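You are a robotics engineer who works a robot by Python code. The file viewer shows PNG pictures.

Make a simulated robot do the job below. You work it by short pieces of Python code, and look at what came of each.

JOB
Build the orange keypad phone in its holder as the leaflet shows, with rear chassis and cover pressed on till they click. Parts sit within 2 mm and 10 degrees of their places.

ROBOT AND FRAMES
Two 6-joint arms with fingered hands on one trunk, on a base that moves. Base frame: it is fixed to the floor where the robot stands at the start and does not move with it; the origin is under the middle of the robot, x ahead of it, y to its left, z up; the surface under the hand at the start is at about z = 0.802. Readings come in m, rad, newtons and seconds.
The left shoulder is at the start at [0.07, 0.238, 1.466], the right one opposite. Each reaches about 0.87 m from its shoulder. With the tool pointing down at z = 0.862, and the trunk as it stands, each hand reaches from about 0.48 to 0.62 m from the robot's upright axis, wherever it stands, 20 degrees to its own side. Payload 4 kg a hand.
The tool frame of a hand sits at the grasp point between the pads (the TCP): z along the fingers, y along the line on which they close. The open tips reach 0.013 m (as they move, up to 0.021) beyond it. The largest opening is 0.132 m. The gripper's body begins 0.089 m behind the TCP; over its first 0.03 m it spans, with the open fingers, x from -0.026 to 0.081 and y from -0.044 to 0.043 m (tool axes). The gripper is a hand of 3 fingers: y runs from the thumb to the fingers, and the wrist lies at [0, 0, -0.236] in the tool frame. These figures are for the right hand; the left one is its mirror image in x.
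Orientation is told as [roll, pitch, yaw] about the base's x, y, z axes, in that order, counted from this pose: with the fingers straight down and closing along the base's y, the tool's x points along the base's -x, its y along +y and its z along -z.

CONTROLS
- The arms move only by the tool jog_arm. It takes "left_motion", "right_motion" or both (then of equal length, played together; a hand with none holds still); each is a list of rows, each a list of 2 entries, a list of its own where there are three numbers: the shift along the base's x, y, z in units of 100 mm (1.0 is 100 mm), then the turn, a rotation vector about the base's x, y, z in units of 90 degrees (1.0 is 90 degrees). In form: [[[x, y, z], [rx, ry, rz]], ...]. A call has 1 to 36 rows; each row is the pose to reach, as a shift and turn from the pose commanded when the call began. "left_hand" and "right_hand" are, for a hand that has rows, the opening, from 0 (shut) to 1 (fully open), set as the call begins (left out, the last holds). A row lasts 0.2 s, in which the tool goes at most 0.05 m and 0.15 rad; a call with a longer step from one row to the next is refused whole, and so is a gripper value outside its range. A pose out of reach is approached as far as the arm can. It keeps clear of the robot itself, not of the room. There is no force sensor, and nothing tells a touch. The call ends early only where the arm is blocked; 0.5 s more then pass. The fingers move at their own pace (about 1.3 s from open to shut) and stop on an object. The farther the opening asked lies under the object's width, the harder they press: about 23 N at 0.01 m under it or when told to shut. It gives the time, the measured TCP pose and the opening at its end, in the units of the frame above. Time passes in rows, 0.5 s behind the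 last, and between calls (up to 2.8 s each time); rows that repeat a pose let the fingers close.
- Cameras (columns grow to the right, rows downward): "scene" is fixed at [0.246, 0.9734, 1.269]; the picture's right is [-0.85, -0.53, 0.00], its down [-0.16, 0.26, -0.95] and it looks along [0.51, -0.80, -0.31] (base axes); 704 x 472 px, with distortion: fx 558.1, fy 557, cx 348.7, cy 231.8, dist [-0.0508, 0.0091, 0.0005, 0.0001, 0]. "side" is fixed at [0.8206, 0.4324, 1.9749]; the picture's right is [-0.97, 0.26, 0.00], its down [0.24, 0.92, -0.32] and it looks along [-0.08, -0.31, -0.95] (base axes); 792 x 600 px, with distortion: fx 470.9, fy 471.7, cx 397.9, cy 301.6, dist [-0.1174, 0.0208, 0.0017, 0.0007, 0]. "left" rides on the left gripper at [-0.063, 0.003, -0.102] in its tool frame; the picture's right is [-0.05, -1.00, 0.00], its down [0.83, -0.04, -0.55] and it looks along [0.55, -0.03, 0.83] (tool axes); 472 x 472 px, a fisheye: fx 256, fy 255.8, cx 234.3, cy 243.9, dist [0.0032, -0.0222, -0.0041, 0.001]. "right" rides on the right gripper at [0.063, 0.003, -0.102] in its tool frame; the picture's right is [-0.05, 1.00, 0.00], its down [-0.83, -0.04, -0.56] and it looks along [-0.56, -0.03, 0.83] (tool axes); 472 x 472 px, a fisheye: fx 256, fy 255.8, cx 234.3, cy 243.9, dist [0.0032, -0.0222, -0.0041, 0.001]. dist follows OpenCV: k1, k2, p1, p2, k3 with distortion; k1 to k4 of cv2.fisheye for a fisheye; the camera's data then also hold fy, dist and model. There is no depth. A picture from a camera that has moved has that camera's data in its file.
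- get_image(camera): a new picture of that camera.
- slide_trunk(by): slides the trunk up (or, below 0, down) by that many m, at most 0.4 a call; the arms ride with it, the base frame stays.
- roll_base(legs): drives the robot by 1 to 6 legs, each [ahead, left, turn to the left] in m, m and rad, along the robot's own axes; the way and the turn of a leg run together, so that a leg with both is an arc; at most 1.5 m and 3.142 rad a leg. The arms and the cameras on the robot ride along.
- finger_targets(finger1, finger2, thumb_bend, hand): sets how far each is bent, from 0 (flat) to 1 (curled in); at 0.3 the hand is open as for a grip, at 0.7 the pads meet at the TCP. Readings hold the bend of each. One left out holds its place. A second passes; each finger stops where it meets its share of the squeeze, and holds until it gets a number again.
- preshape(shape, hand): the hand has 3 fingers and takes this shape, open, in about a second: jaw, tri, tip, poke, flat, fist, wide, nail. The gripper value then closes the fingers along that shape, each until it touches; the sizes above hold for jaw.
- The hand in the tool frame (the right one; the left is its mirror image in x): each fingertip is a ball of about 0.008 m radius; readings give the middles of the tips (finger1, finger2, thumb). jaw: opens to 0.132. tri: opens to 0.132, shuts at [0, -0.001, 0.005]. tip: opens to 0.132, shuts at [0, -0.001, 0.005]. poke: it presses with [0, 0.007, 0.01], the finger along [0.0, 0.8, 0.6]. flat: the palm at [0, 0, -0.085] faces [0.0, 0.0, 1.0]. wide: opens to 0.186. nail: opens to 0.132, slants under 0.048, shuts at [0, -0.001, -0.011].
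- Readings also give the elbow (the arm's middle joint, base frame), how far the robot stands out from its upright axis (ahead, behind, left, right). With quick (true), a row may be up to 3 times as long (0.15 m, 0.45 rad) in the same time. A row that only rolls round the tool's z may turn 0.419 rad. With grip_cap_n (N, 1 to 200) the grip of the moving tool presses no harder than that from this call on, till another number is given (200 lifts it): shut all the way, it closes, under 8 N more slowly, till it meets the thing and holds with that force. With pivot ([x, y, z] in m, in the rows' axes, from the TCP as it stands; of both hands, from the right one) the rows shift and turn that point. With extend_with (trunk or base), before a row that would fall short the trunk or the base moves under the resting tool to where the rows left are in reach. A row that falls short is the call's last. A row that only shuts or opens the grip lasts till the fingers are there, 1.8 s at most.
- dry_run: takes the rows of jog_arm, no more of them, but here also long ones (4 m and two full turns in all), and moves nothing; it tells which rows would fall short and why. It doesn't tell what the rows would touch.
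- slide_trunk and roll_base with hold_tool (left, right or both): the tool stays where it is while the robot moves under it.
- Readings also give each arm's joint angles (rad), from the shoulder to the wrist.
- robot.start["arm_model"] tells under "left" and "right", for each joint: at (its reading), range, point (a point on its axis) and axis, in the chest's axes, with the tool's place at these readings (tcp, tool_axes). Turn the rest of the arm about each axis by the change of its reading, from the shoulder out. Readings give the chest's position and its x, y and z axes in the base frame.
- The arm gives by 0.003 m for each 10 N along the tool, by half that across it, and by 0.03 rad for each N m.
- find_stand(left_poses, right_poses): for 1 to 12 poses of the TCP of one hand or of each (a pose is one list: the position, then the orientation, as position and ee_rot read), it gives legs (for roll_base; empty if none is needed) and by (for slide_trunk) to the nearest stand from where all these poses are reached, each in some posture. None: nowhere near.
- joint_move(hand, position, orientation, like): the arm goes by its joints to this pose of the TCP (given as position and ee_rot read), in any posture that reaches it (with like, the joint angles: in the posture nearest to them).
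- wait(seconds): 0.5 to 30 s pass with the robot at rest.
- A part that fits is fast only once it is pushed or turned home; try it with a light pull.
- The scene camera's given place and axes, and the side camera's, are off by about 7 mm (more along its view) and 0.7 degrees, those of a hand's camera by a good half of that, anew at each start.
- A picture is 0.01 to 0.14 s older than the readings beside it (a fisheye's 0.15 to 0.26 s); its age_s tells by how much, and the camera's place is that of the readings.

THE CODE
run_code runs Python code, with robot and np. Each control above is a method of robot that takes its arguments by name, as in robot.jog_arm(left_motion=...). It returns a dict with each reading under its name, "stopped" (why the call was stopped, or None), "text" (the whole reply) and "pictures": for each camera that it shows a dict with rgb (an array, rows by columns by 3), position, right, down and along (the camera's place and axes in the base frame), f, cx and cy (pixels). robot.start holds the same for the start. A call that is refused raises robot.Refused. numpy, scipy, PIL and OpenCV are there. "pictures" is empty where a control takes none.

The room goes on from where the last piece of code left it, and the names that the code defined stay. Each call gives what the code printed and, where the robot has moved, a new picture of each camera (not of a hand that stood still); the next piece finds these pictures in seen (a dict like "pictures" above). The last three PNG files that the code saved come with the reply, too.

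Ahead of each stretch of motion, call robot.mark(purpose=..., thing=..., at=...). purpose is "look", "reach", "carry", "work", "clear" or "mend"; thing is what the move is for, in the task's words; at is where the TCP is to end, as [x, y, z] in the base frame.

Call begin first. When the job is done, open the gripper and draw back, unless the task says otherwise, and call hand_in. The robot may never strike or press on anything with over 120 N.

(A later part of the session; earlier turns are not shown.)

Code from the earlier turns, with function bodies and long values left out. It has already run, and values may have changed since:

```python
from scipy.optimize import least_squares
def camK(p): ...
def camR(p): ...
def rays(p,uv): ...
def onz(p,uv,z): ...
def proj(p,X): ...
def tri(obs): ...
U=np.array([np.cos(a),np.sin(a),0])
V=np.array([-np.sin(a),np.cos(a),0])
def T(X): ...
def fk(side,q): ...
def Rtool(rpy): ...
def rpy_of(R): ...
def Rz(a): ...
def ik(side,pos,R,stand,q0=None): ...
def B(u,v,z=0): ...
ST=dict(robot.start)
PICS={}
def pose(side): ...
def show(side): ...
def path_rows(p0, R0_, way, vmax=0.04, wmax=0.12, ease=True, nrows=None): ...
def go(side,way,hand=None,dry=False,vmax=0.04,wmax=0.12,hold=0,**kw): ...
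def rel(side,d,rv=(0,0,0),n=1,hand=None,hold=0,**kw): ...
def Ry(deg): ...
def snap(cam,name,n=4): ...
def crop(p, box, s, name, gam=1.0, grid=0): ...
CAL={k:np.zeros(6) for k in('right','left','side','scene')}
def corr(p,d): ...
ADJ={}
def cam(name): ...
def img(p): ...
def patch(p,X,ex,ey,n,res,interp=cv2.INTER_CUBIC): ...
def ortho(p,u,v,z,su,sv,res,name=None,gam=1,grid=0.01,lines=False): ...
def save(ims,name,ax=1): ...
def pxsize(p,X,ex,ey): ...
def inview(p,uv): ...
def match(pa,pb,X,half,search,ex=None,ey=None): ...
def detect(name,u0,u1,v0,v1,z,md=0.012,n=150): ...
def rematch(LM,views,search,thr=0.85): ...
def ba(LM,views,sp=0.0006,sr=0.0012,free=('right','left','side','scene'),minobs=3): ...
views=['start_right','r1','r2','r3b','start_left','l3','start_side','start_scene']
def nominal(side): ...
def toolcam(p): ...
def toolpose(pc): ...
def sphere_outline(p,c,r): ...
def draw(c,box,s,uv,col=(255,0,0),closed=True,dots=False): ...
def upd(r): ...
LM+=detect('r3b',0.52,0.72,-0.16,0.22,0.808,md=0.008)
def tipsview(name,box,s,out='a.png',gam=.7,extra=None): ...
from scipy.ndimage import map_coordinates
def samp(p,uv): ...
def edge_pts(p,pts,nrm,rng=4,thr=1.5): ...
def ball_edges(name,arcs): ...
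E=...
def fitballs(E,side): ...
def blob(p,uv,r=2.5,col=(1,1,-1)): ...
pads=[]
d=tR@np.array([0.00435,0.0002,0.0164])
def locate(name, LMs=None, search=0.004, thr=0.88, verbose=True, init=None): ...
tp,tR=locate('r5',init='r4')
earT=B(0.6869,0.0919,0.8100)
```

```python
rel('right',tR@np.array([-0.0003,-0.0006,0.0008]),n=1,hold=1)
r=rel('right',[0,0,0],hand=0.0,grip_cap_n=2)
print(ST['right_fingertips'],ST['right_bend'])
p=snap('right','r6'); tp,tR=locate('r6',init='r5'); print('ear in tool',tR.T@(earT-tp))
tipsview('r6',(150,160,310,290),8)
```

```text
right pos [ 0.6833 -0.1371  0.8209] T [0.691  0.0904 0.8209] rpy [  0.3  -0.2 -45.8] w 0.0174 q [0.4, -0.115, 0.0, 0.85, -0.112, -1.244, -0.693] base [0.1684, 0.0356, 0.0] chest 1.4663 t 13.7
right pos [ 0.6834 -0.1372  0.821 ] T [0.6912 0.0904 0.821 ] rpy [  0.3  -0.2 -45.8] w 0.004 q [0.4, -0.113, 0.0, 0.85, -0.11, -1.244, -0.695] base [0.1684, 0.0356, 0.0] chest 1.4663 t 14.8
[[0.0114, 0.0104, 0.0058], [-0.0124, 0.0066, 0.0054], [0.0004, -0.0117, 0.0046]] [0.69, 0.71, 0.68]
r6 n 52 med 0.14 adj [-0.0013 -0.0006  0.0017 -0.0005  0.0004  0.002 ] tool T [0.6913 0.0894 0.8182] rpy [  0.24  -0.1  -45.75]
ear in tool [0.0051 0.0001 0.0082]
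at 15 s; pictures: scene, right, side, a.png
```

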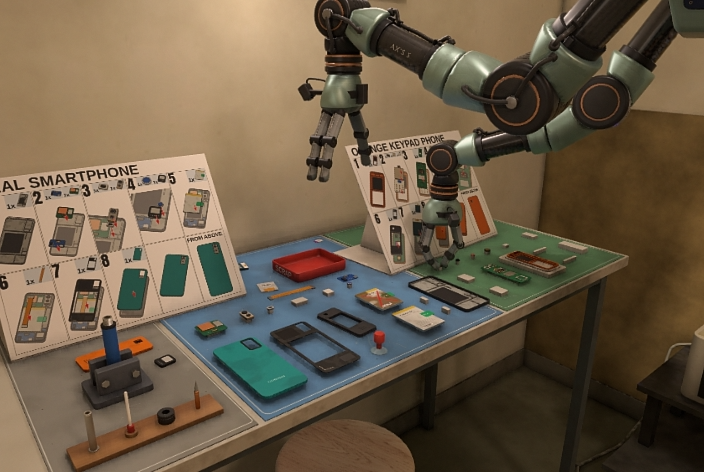

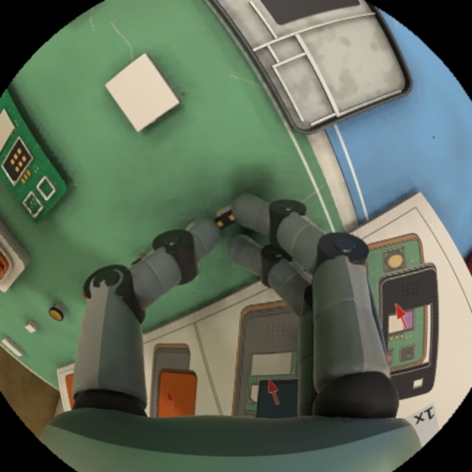

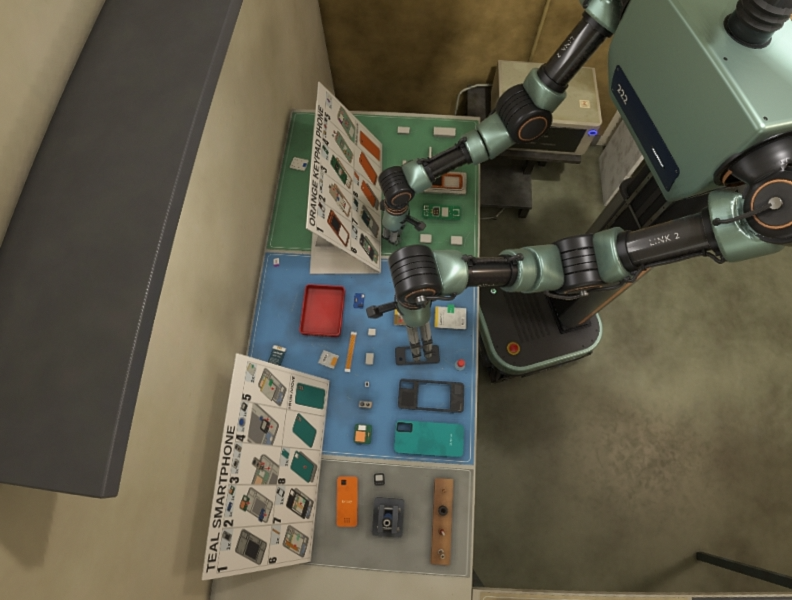

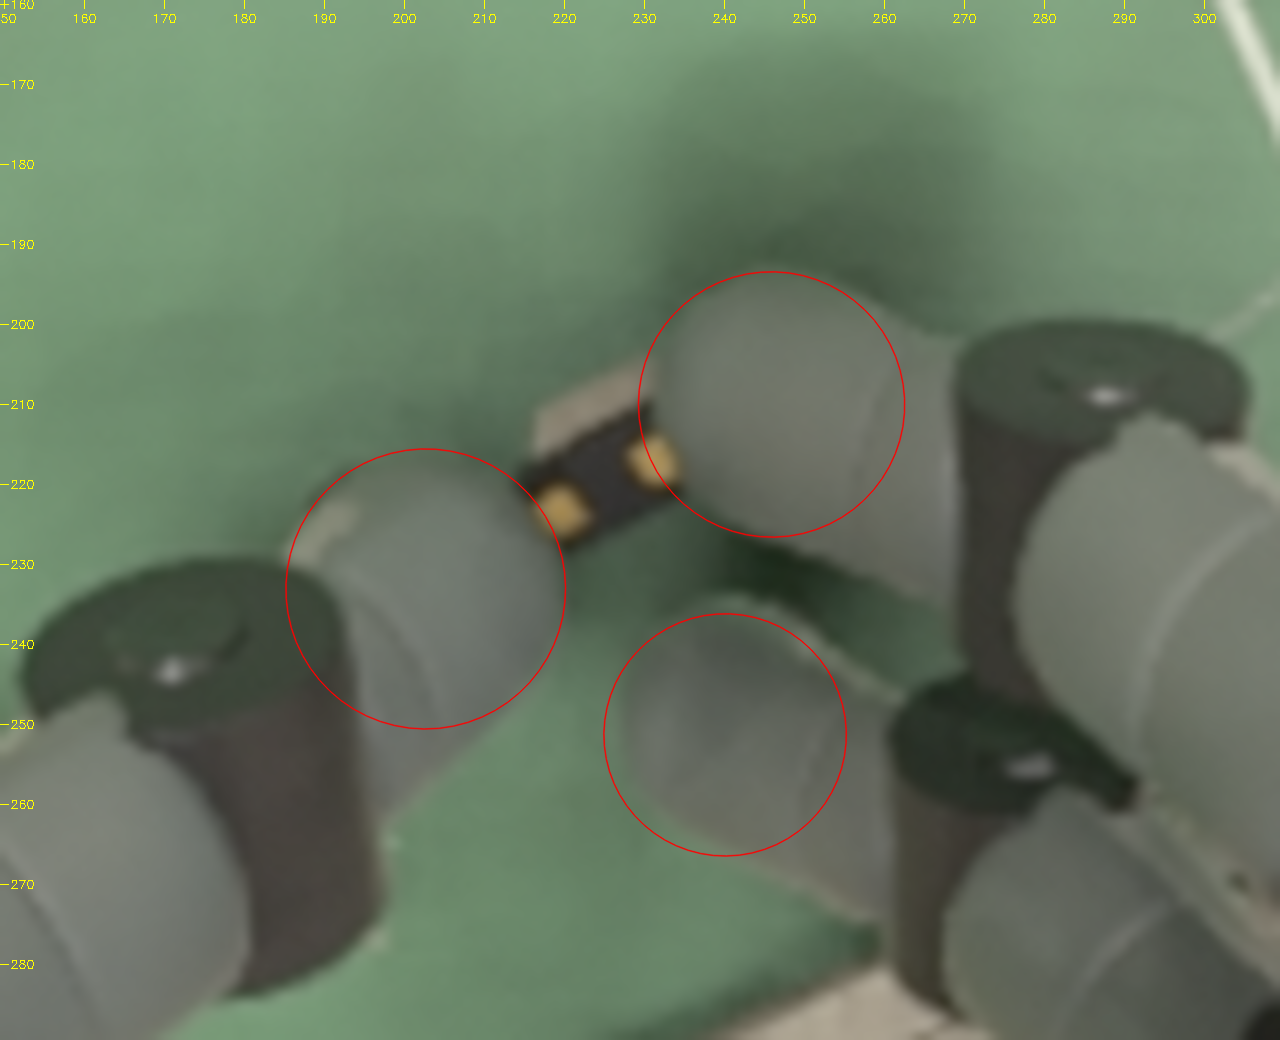

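```python
robot.mark(purpose='carry',thing='earpiece',at=B(0.6255,-0.094,0.826).tolist())
def padsuv(name,g=((219.5,223.2),(231,217.2))): return np.array([blob(PICS[name],u,4) for u in g])
print(padsuv('r6'))
rel('right',[0,0,0.002],n=1,hold=2)
p=snap('right','r7'); print(padsuv('r7'),ST['right_fingertips'])
tp,tR=locate('r7',init='r6')
tipsview('r7',(150,160,310,290),8)
```

```text
[[219.5352 223.3683]
 [231.3552 217.0997]]
right pos [ 0.6842 -0.1374  0.8223] T [0.692  0.0904 0.8223] rpy [  0.3  -0.2 -45.8] w 0.0035 q [0.396, -0.113, 0.0, 0.862, -0.11, -1.255, -0.696] base [0.1684, 0.0356, 0.0] chest 1.4663 t 15.6
[[208.6946 229.9249]
 [226.2992 218.299 ]] [[0.0119, 0.0082, 0.0052], [-0.012, 0.0066, 0.004], [-0.0002, -0.0094, 0.0032]]
r7 n 54 med 0.13 adj [-0.0008 -0.0012  0.0023 -0.0003  0.0015  0.0001] tool T [0.6919 0.0891 0.8203] rpy [  0.23  -0.11 -45.75]
at 16 s; pictures: scene, side, a.png
```

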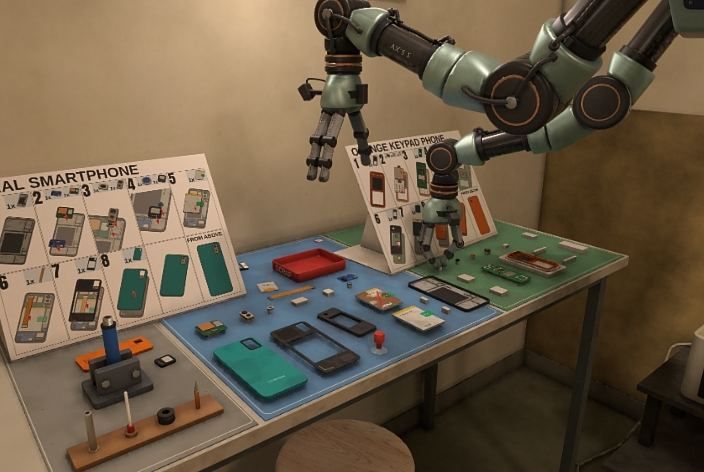

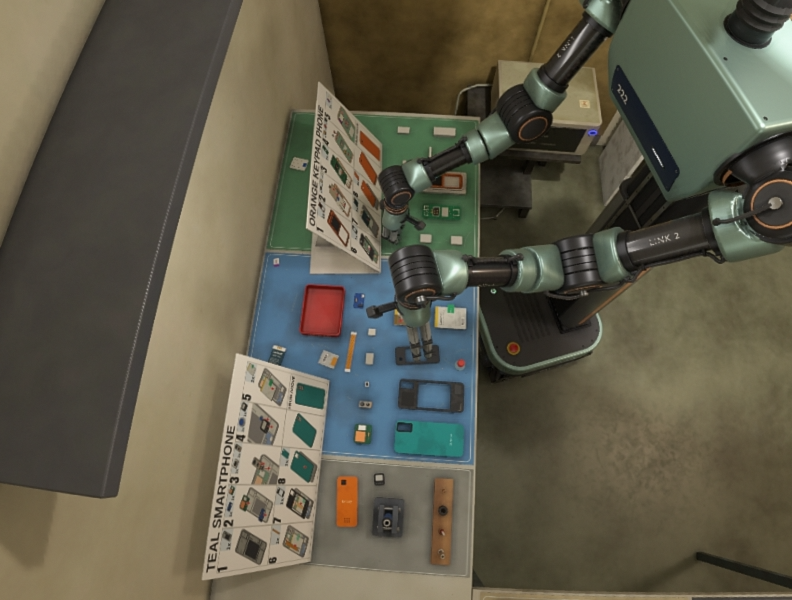

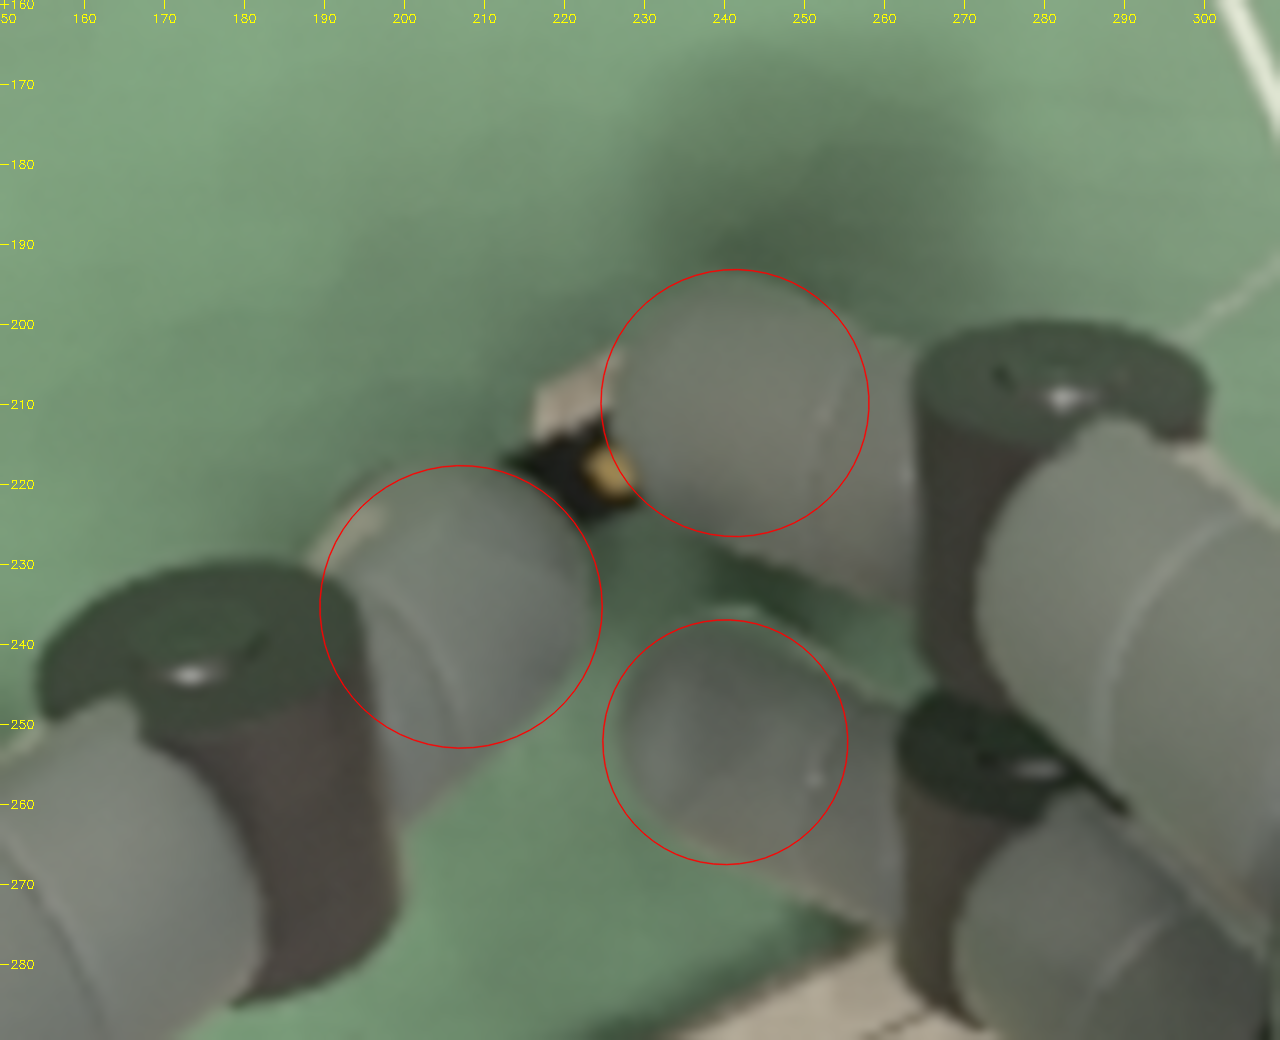

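```python
crop(PICS['r7'],(195,190,255,240),20,'b.png',gam=.5,grid=5)
robot.mark(purpose='mend',thing='earpiece',at=ST['right_position'])
rel('right',[0,0,0],hand=0.15,hold=3)
p=snap('right','r8'); tp,tR=locate('r8',init='r7'); print(ST['right_fingertips'])
tipsview('r8',(150,160,310,290),8)
```

```text
right pos [ 0.6842 -0.1374  0.822 ] T [0.692  0.0904 0.822 ] rpy [  0.3  -0.2 -45.8] w 0.0202 q [0.398, -0.113, 0.0, 0.86, -0.11, -1.253, -0.695] base [0.1684, 0.0356, 0.0] chest 1.4663 t 17.2
r8 n 54 med 0.14 adj [-0.0008 -0.0014  0.0025 -0.0005  0.0018  0.0001] tool T [0.6918 0.0891 0.8199] rpy [  0.22  -0.1  -45.76]
[[0.0123, 0.0176, 0.0054], [-0.0119, 0.0184, 0.005], [-0.0005, -0.0188, 0.0047]]
at 17 s; pictures: scene, right, side, b.png, a.png
```

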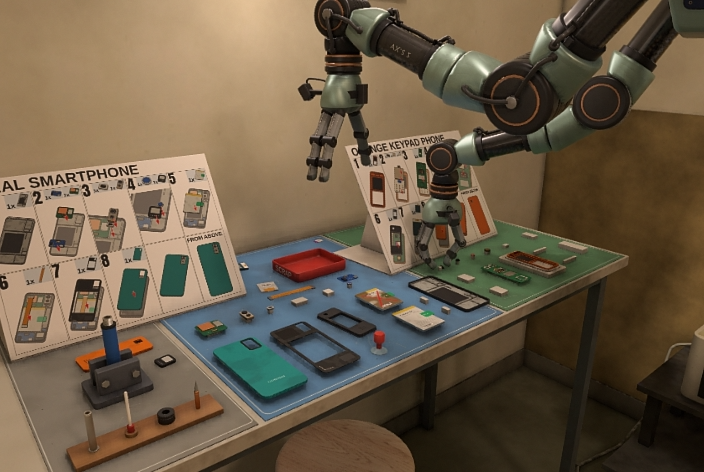

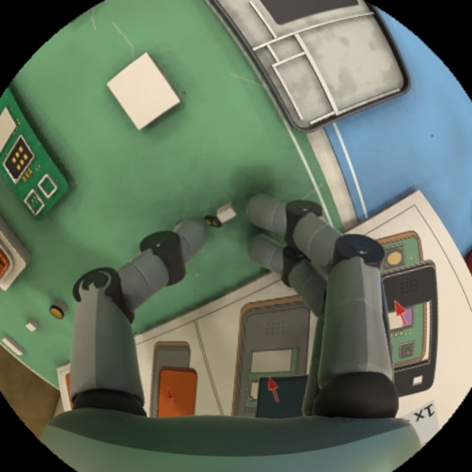

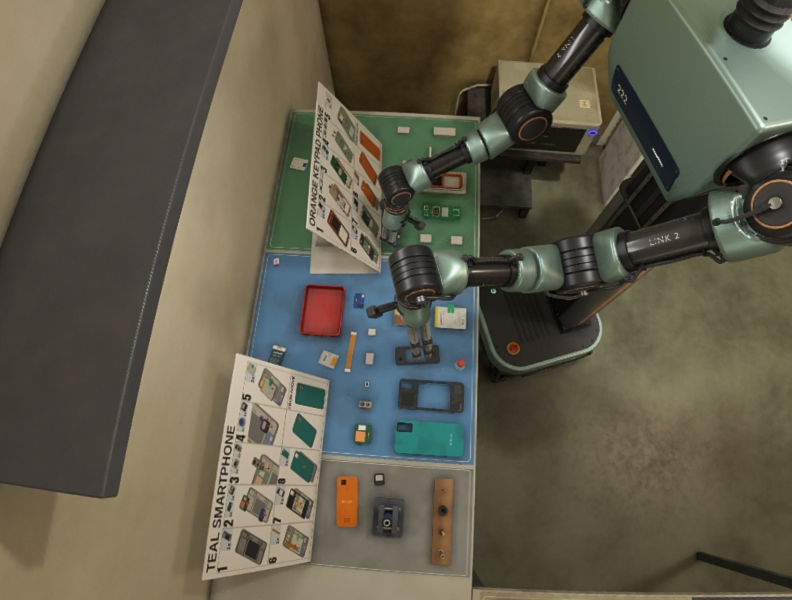

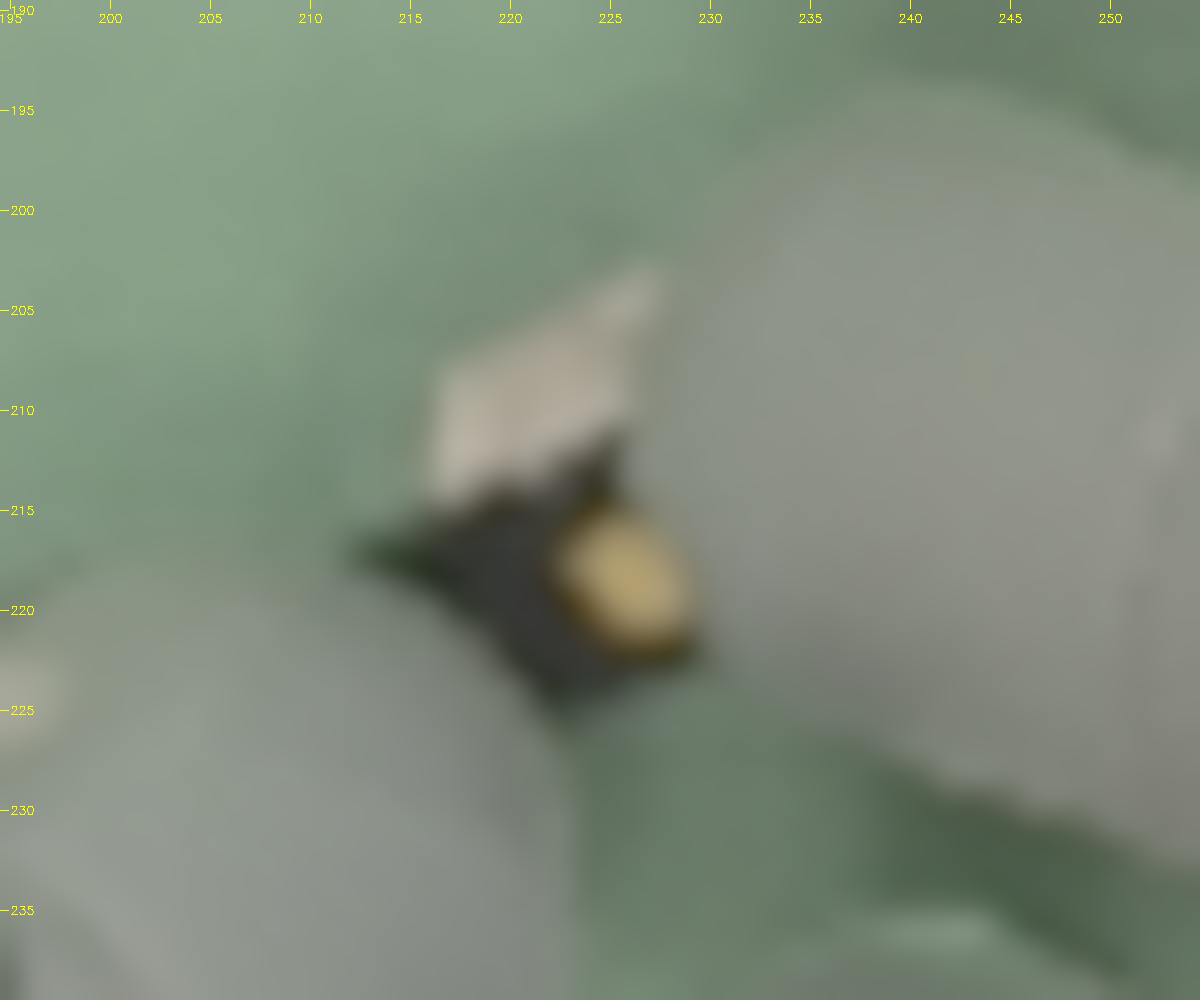

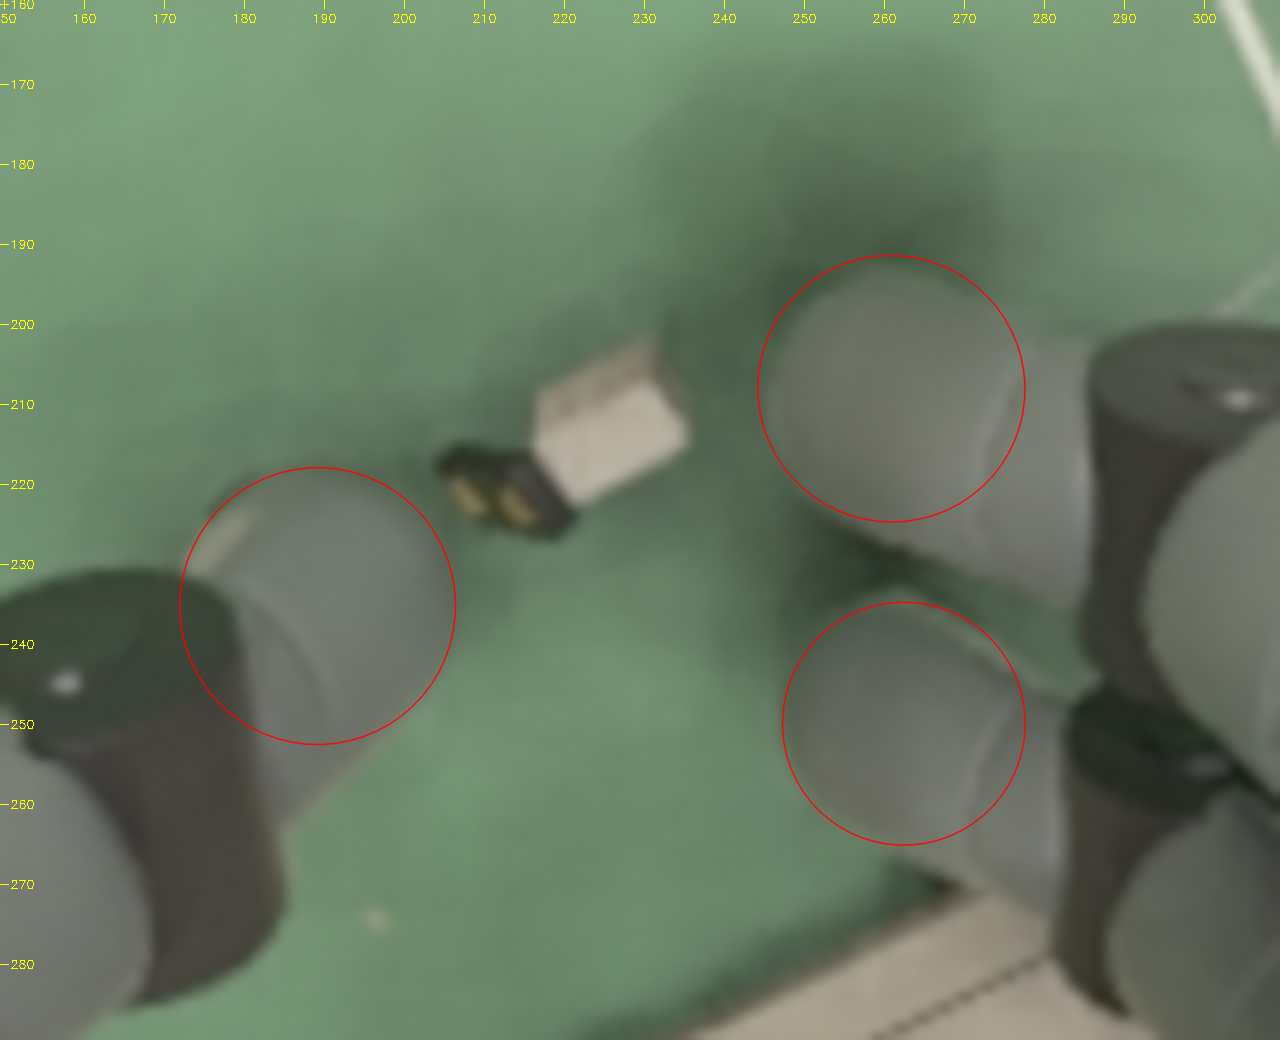

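```python
c8=cam('r8')
crop(PICS['r8'],(195,192,245,236),24,'b.png',gam=.55,grid=5)
print('riser top',T(onz(c8,[(216.2,214.5),(230,207),(235.5,214),(221.7,222.7)],0.8075)))
print('riser foot',T(onz(c8,[(216.7,208),(230,201.5)],0.8012)))
pa,pb=blob(PICS['r8'],(208.2,221.5),3),blob(PICS['r8'],(214.2,222.7),3); print(pa,pb)
for z in np.arange(0.803,0.813,0.001): print(round(z,4),T(onz(c8,pa,z)),T(onz(c8,pb,z)))
```

```text
riser top [[0.6839 0.0878 0.8075]
 [0.6838 0.0961 0.8075]
 [0.6886 0.0965 0.8075]
 [0.6894 0.0878 0.8075]]
riser foot [[0.6832 0.0881 0.8012]
 [0.6836 0.0962 0.8012]]
[207.9216 222.0324] [214.0457 223.0712]
0.803 [0.6873 0.0801 0.803 ] [0.6895 0.0826 0.803 ]
0.804 [0.6869 0.0805 0.804 ] [0.6891 0.083  0.804 ]
0.805 [0.6865 0.0808 0.805 ] [0.6887 0.0833 0.805 ]
0.806 [0.686  0.0812 0.806 ] [0.6882 0.0837 0.806 ]
0.807 [0.6856 0.0816 0.807 ] [0.6878 0.084  0.807 ]
0.808 [0.6852 0.0819 0.808 ] [0.6874 0.0844 0.808 ]
0.809 [0.6848 0.0823 0.809 ] [0.6869 0.0847 0.809 ]
0.81 [0.6844 0.0827 0.81  ] [0.6865 0.085  0.81  ]
0.811 [0.684 0.083 0.811] [0.6861 0.0854 0.811 ]
0.812 [0.6835 0.0834 0.812 ] [0.6856 0.0857 0.812 ]
at 17 s; pictures: b.png
```

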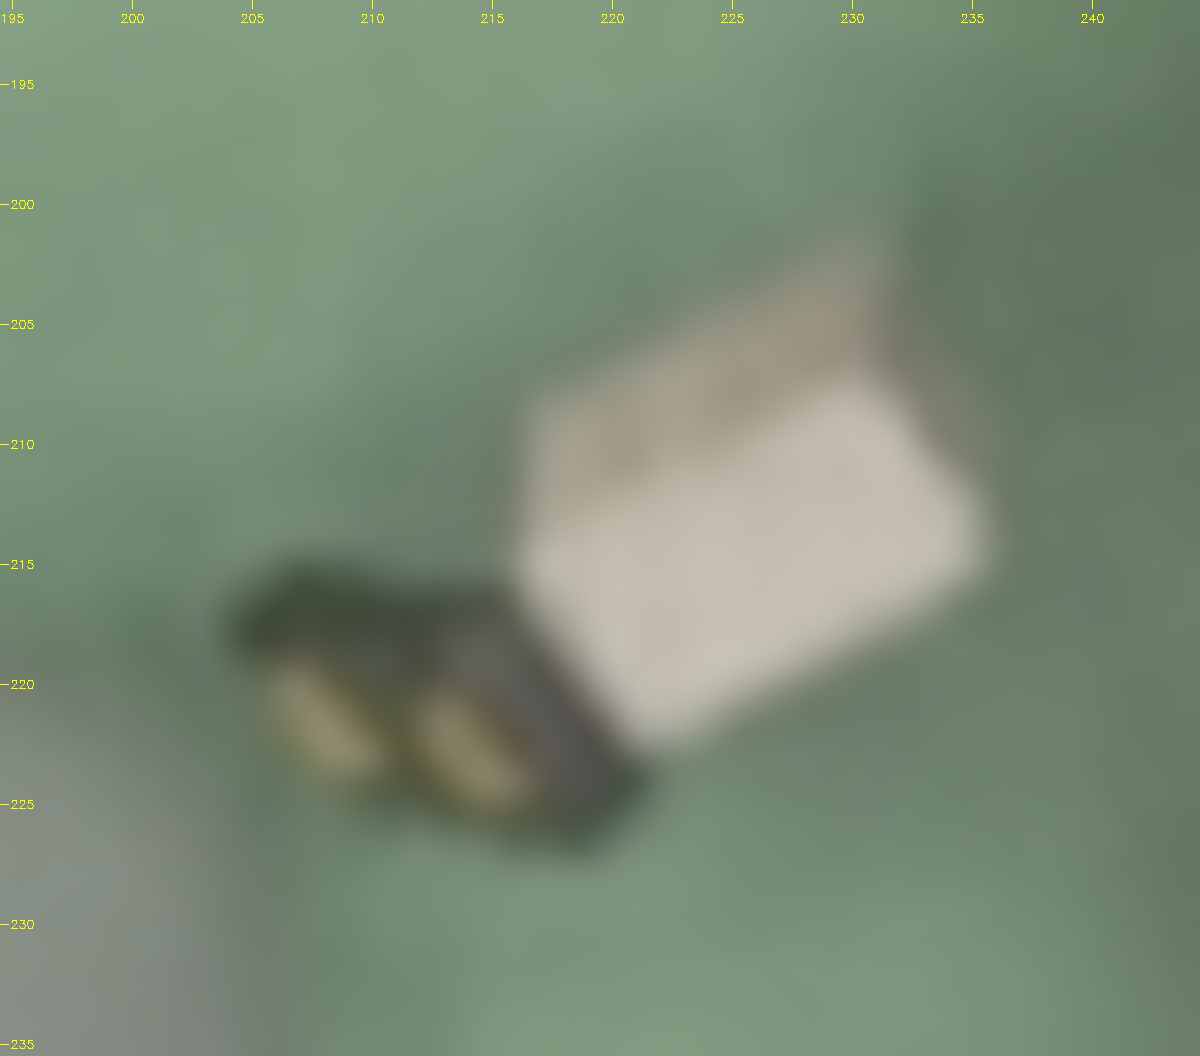

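```python
def gov(side,cur,way,hand=None,dry=False,vmax=0.04,wmax=0.12,hold=1,**kw):
    # like go, but from the tool pose found in the picture
    rows=path_rows(cur[0],cur[1],way,vmax,wmax); rows+=[rows[-1]]*hold
    a={side+'_motion':rows}
    if dry:
        r=robot.dry_run(**a); print(len(rows),'rows:',r['text'][:600]); return r
    if hand is not None: a[side+'_hand']=hand
    r=upd(robot.jog_arm(**a,**kw)); show(side); return r
Rg=Ry(-122); pin=B(0.6866,0.084,0.8092); tcp=pin-Rg@np.array([0.0062,0,0.0047])
robot.mark(purpose='mend',thing='earpiece',at=tcp.tolist())
way=[(tp+[0,0,0.012],tR),(tcp+[0,0,0.017],Rg)]
gov('right',(tp,tR),way,dry=True,vmax=0.012,wmax=0.14)
gov('right',(tp,tR),way,vmax=0.012,wmax=0.14,hand=0.12)
p=snap('right','r9'); tp,tR=locate('r9'); print(ST['right_fingertips'])
tipsview('r9',(150,150,310,280),8)
```

```text
16 rows: every row is in reach
right fingertips at the last pose, as now bent (base frame): [[0.694, -0.151, 0.828], [0.675, -0.166, 0.829], [0.661, -0.13, 0.83]]
right pos [ 0.6728 -0.1434  0.8335] T [0.6831 0.0811 0.8335] rpy [  -0.4   -0.3 -140.5] w 0.0165 q [0.337, -0.106, 0.0, 0.99, -0.101, -1.333, 0.942] base [0.1684, 0.0356, 0.0] chest 1.4663 t 20.6
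r9 n 51 med 0.25 adj [-0.0005  0.0001  0.0017 -0.0019 -0.0127  0.0169] tool T [0.6824 0.0794 0.8315] rpy [  -0.3    -0.12 -139.55]
[[0.0114, 0.016, 0.0053], [-0.0122, 0.0162, 0.0047], [-0.0007, -0.0164, 0.004]]
at 21 s; pictures: scene, right, side, a.png
```

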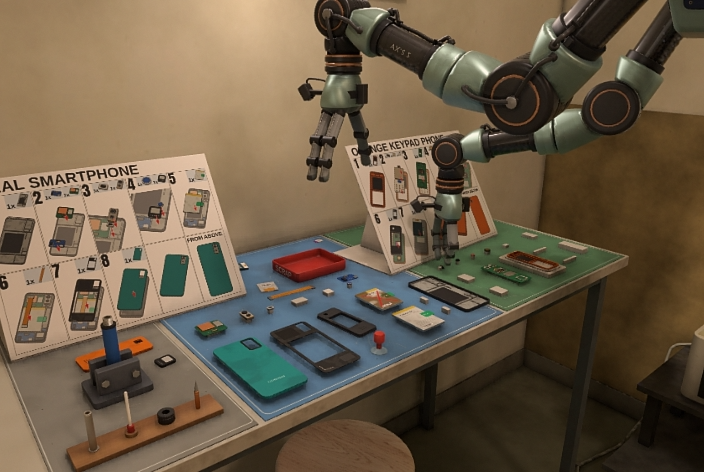

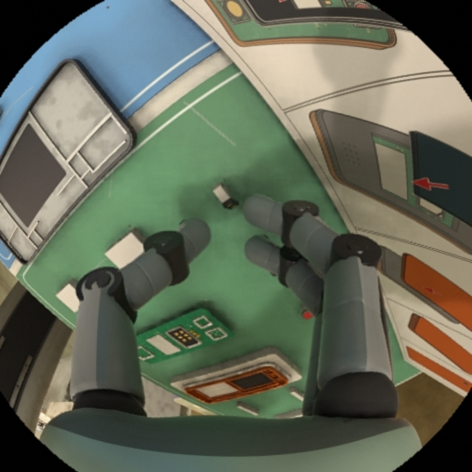

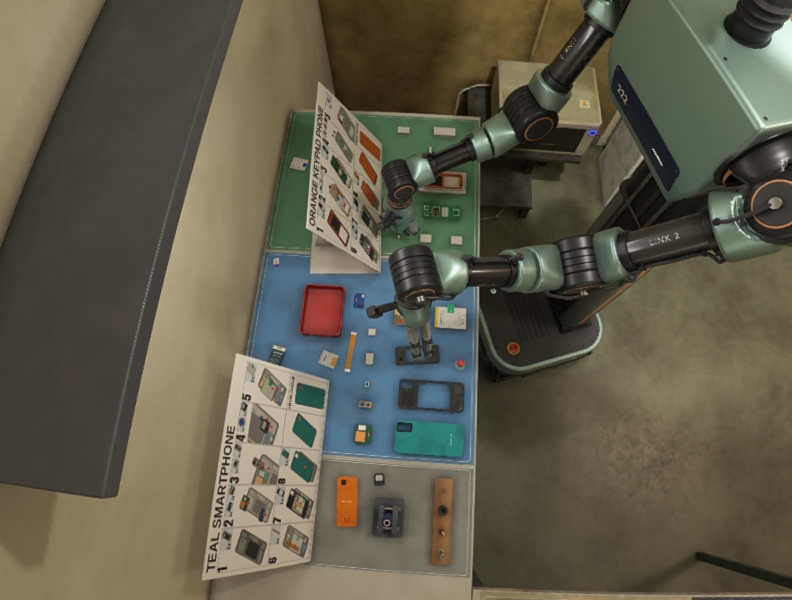

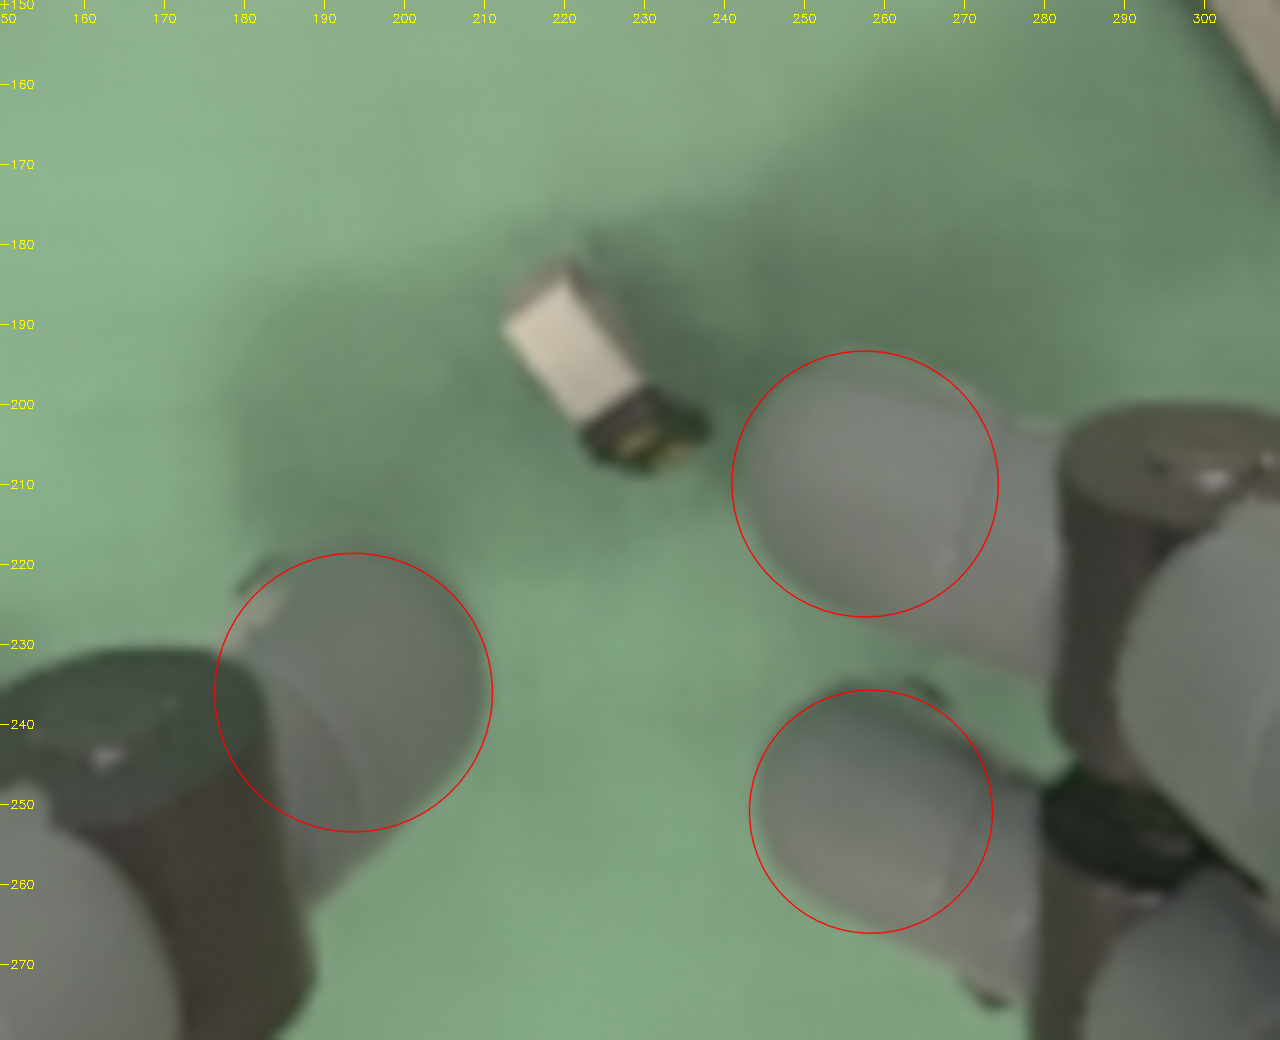

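```python
for l in LM:
    t_=T(l['X'])
    if abs(t_[0]-0.687)<0.015 and abs(t_[1]-0.09)<0.02: l['gone']=True
LM=[l for l in LM if not l.get('gone')]
views+=['r8','r9']
LM+=detect('r8',0.58,0.75,0.0,0.22,0.803,md=0.007,n=80)
LM=[l for l in LM if not(abs(T(l['X'])[0]-0.69)<0.03 and abs(T(l['X'])[1]-0.09)<0.035)]
rematch(LM,views,0.003); L_=ba(LM,views,sp=0.001,sr=0.006,free=())
for l in L_:
    t_=T(l['X'])
    if t_[2]<0.8035 and t_[1]<0.3: print((t_*1000).round(1),len(l['obs']),end='; ')
print()
crop(PICS['r9'],(203,175,250,218),24,'b.png',gam=.55,grid=5)
c8,c9=cam('r8'),cam('r9')
for n,a_,b_ in (('padlow',pa,blob(PICS['r9'],(233.5,206.3),2)),('padup',pb,blob(PICS['r9'],(229,204.5),2.2)),('riser near+v',(230,207.2),(212.2,190.5)),('riser far+v',(235.7,214),(220,184.2))):
    X,e=tri([(c8,np.array(a_)),(c9,np.array(b_))]); print(n,T(X),e)
```

```text
start_right 138 0.12
r1 174 0.11
r2 215 0.11
r3b 171 0.1
start_left 167 0.14
l3 111 0.13
start_side 163 0.19
start_scene 62 0.18
r4 91 0.07
r8 85 0.06
r9 77 0.14
  adj start_right [-0.0008  0.      0.0007 -0.0011  0.0024  0.0006]
  adj r1 [-0.0013 -0.0008 -0.0003 -0.0003  0.0026 -0.0002]
  adj r2 [ 0.0002  0.0005  0.0021 -0.0004  0.0012  0.0024]
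  adj r3b [-0.0014 -0.0007  0.0008 -0.0004 -0.0004  0.0013]
  adj start_left [-0.0003  0.0001 -0.0008  0.0013  0.0001 -0.0002]
  adj l3 [-0.0006  0.0004  0.0001 -0.0021 -0.0013 -0.    ]
  adj r4 [-0.0014 -0.0016  0.0004  0.0005  0.     -0.0002]
  adj r8 [-0.0006 -0.0014  0.0022  0.0001  0.0023  0.0007]
  adj r9 [-0.0006  0.0001  0.0013 -0.0014 -0.013   0.0163]
[612.5 163.3 802. ] 9; [548.  164.1 802.2] 9; [548.1 207.4 802.9] 7; [613.2 207.2 802.7] 8; [502.2 148.6 800.2] 3; [503.3 164.1 799.3] 5; [671.9 148.4 801.6] 6; [672.7 162.9 799.5] 9; [508.2 206.9 803.5] 5; [537.6 171.4 802.2] 5; [639.9 203.3 802.2] 8; [649.4 178.8 802.1] 9; [633.6 188.9 802.2] 8; [553.5  91.1 800.8] 5; [612.8 163.  802.2] 7; [547.5 163.8 802.2] 9; [612.9 207.8 802.6] 8; [548.1 207.7 802.9] 7; [672.3 148.4 801.1] 6; [673.2 162.5 799.5] 9; [542.  156.3 803.1] 5; [536.8 169.  802.7] 4; [616.  158.6 747.5] 3; [667.2 208.  803.5] 8; [640.4 203.  802.1] 7; [633.7 188.5 802.2] 8; [529.9 198.6 802.1] 5; [649.1 179.2 802.1] 9; [538.6 202.2 802. ] 6; [653.4 206.1 802.1] 8; [672.1 162.8 801.4] 5; [671.7 149.  803.1] 4; [640.1 202.8 802.1] 6; [633.8 188.7 802.2] 8; [657.4 171.8 800.2] 3; [665.9 141.7 800.5] 3; [648.6 179.6 802. ] 8; [659.2 181.  802.1] 4; 
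padlow [0.6863 0.08   0.8063] [array([-1.8,  1.5]), array([-1.2, -1.8])]
padup [0.6871 0.0846 0.8087] [array([-0.1,  0.1]), array([-0. , -0.1])]
riser near+v [0.684  0.0961 0.8073] [array([ 0.1, -0. ]), array([0. , 0.1])]
riser far+v [0.6894 0.0964 0.8062] [array([ 0.1, -0. ]), array([0. , 0.1])]
at 21 s; pictures: b.png
```

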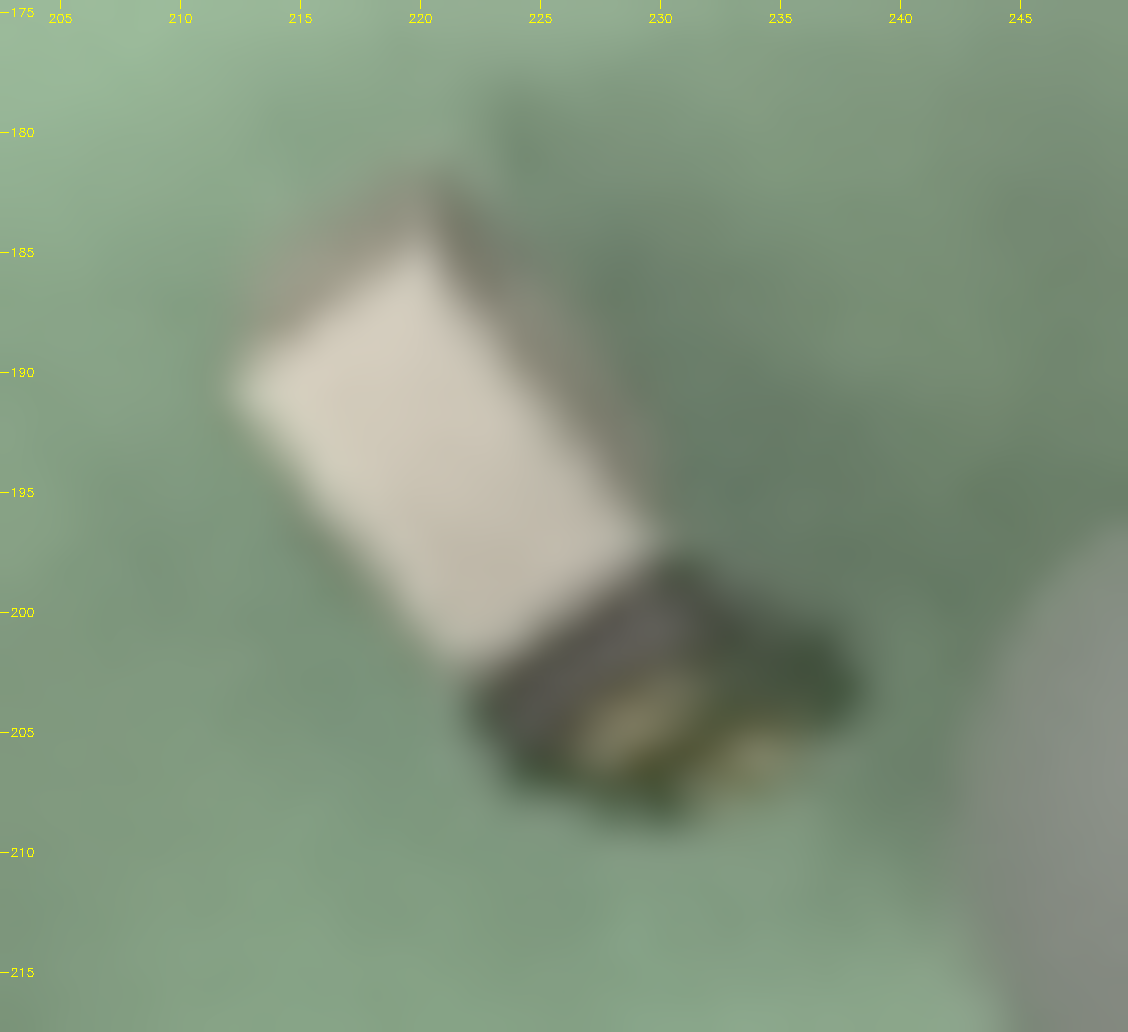

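```python
tp,tR=toolpose(cam('r9'))
tcp=B(0.6870,0.0848,0)-tR@np.array([0.0062,-0.0002,0]); tcp[2]=0.8137
rel('right',tcp-tp,n=3,hold=1)
p=snap('right','r10'); tp,tR=locate('r10',init='r9'); print('pad in tool',tR.T@(B(0.6871,0.0846,0.8087)-tp),ST['right_fingertips'])
tipsview('r10',(150,160,310,290),8)
```

```text
right pos [ 0.6727 -0.1452  0.8167] T [0.6836 0.0793 0.8167] rpy [  -0.4   -0.3 -140.4] w 0.0167 q [0.374, -0.098, 0.0, 0.878, -0.093, -1.26, 0.946] base [0.1684, 0.0356, 0.0] chest 1.4664 t 21.7
r10 n 56 med 0.12 adj [ 0.0013 -0.0009  0.0015  0.0015 -0.0008  0.0007] tool T [0.6842 0.0778 0.8148] rpy [  -0.35   -0.31 -140.51]
pad in tool [ 0.0074 -0.0011  0.0061] [[0.0114, 0.016, 0.0053], [-0.0122, 0.0162, 0.0047], [-0.0007, -0.0164, 0.004]]
at 22 s; pictures: scene, right, side, a.png
```

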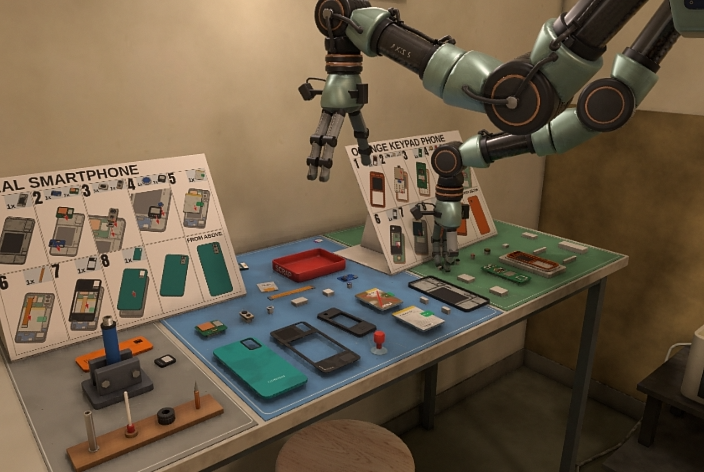

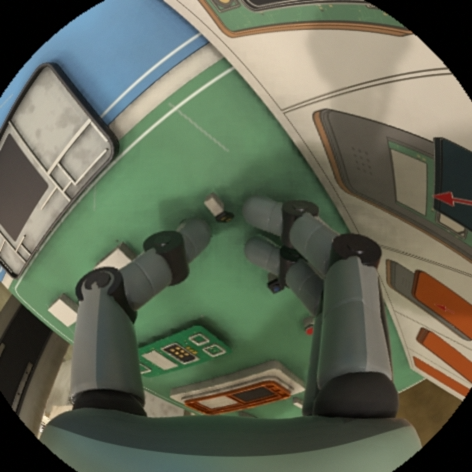

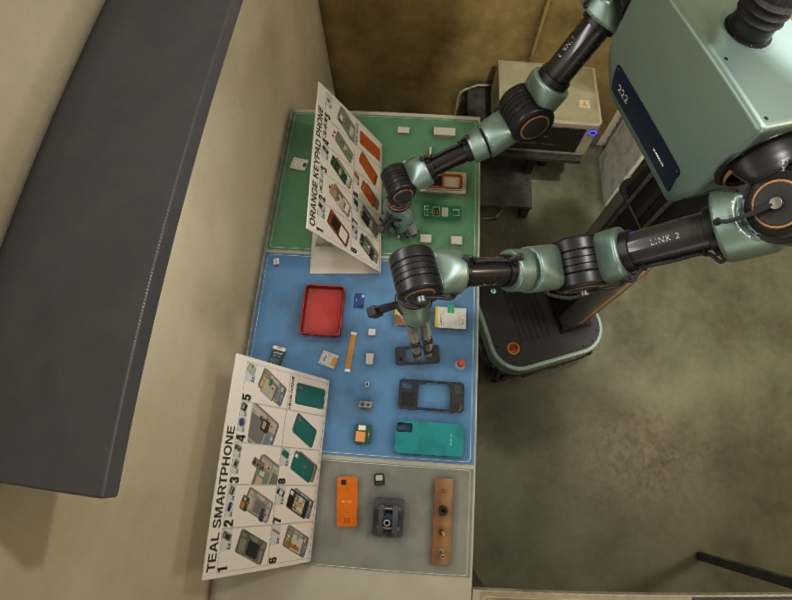

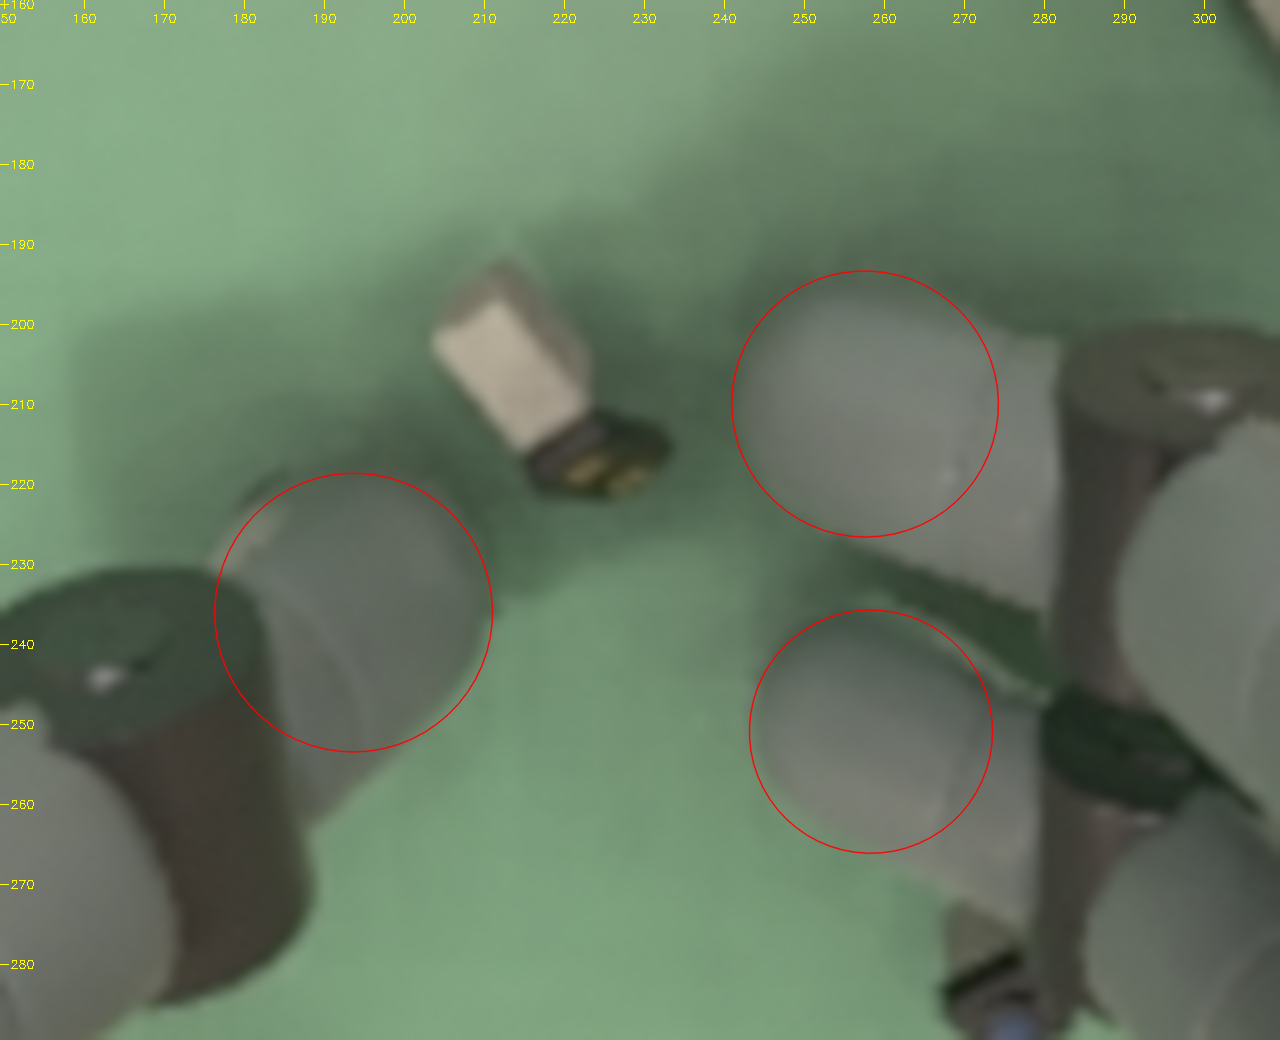

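```python
rel('right',tR@np.array([0.0013,-0.0011,0.0011]),n=1,hold=2)
p=snap('right','r11'); tp,tR=locate('r11',init='r10'); e=tR.T@(B(0.6871,0.0846,0.8087)-tp); print('pad in tool',e)
if np.abs(e-[0.0061,0,0.005]).max()<0.0007:
    rel('right',[0,0,0],hand=0.0,grip_cap_n=2); print(ST['right_fingertips'])
    p=snap('right','r12'); tipsview('r12',(180,180,280,260),12,'b.png',gam=.55)
tipsview('r11',(180,180,280,260),12,gam=.55)
```

```text
right pos [ 0.675  -0.1449  0.8166] T [0.6857 0.0804 0.8166] rpy [  -0.1   -0.2 -140.7] w 0.0153 q [0.379, -0.101, 0.0, 0.871, -0.101, -1.257, 0.951] base [0.1684, 0.0356, 0.0] chest 1.4664 t 22.7
r11 n 54 med 0.13 adj [ 0.0015 -0.0001  0.0025 -0.0008 -0.0005  0.0025] tool T [0.6857 0.0785 0.8149] rpy [  -0.13   -0.23 -140.56]
pad in tool [ 0.006  -0.002   0.0062]
at 23 s; pictures: scene, side, a.png
```

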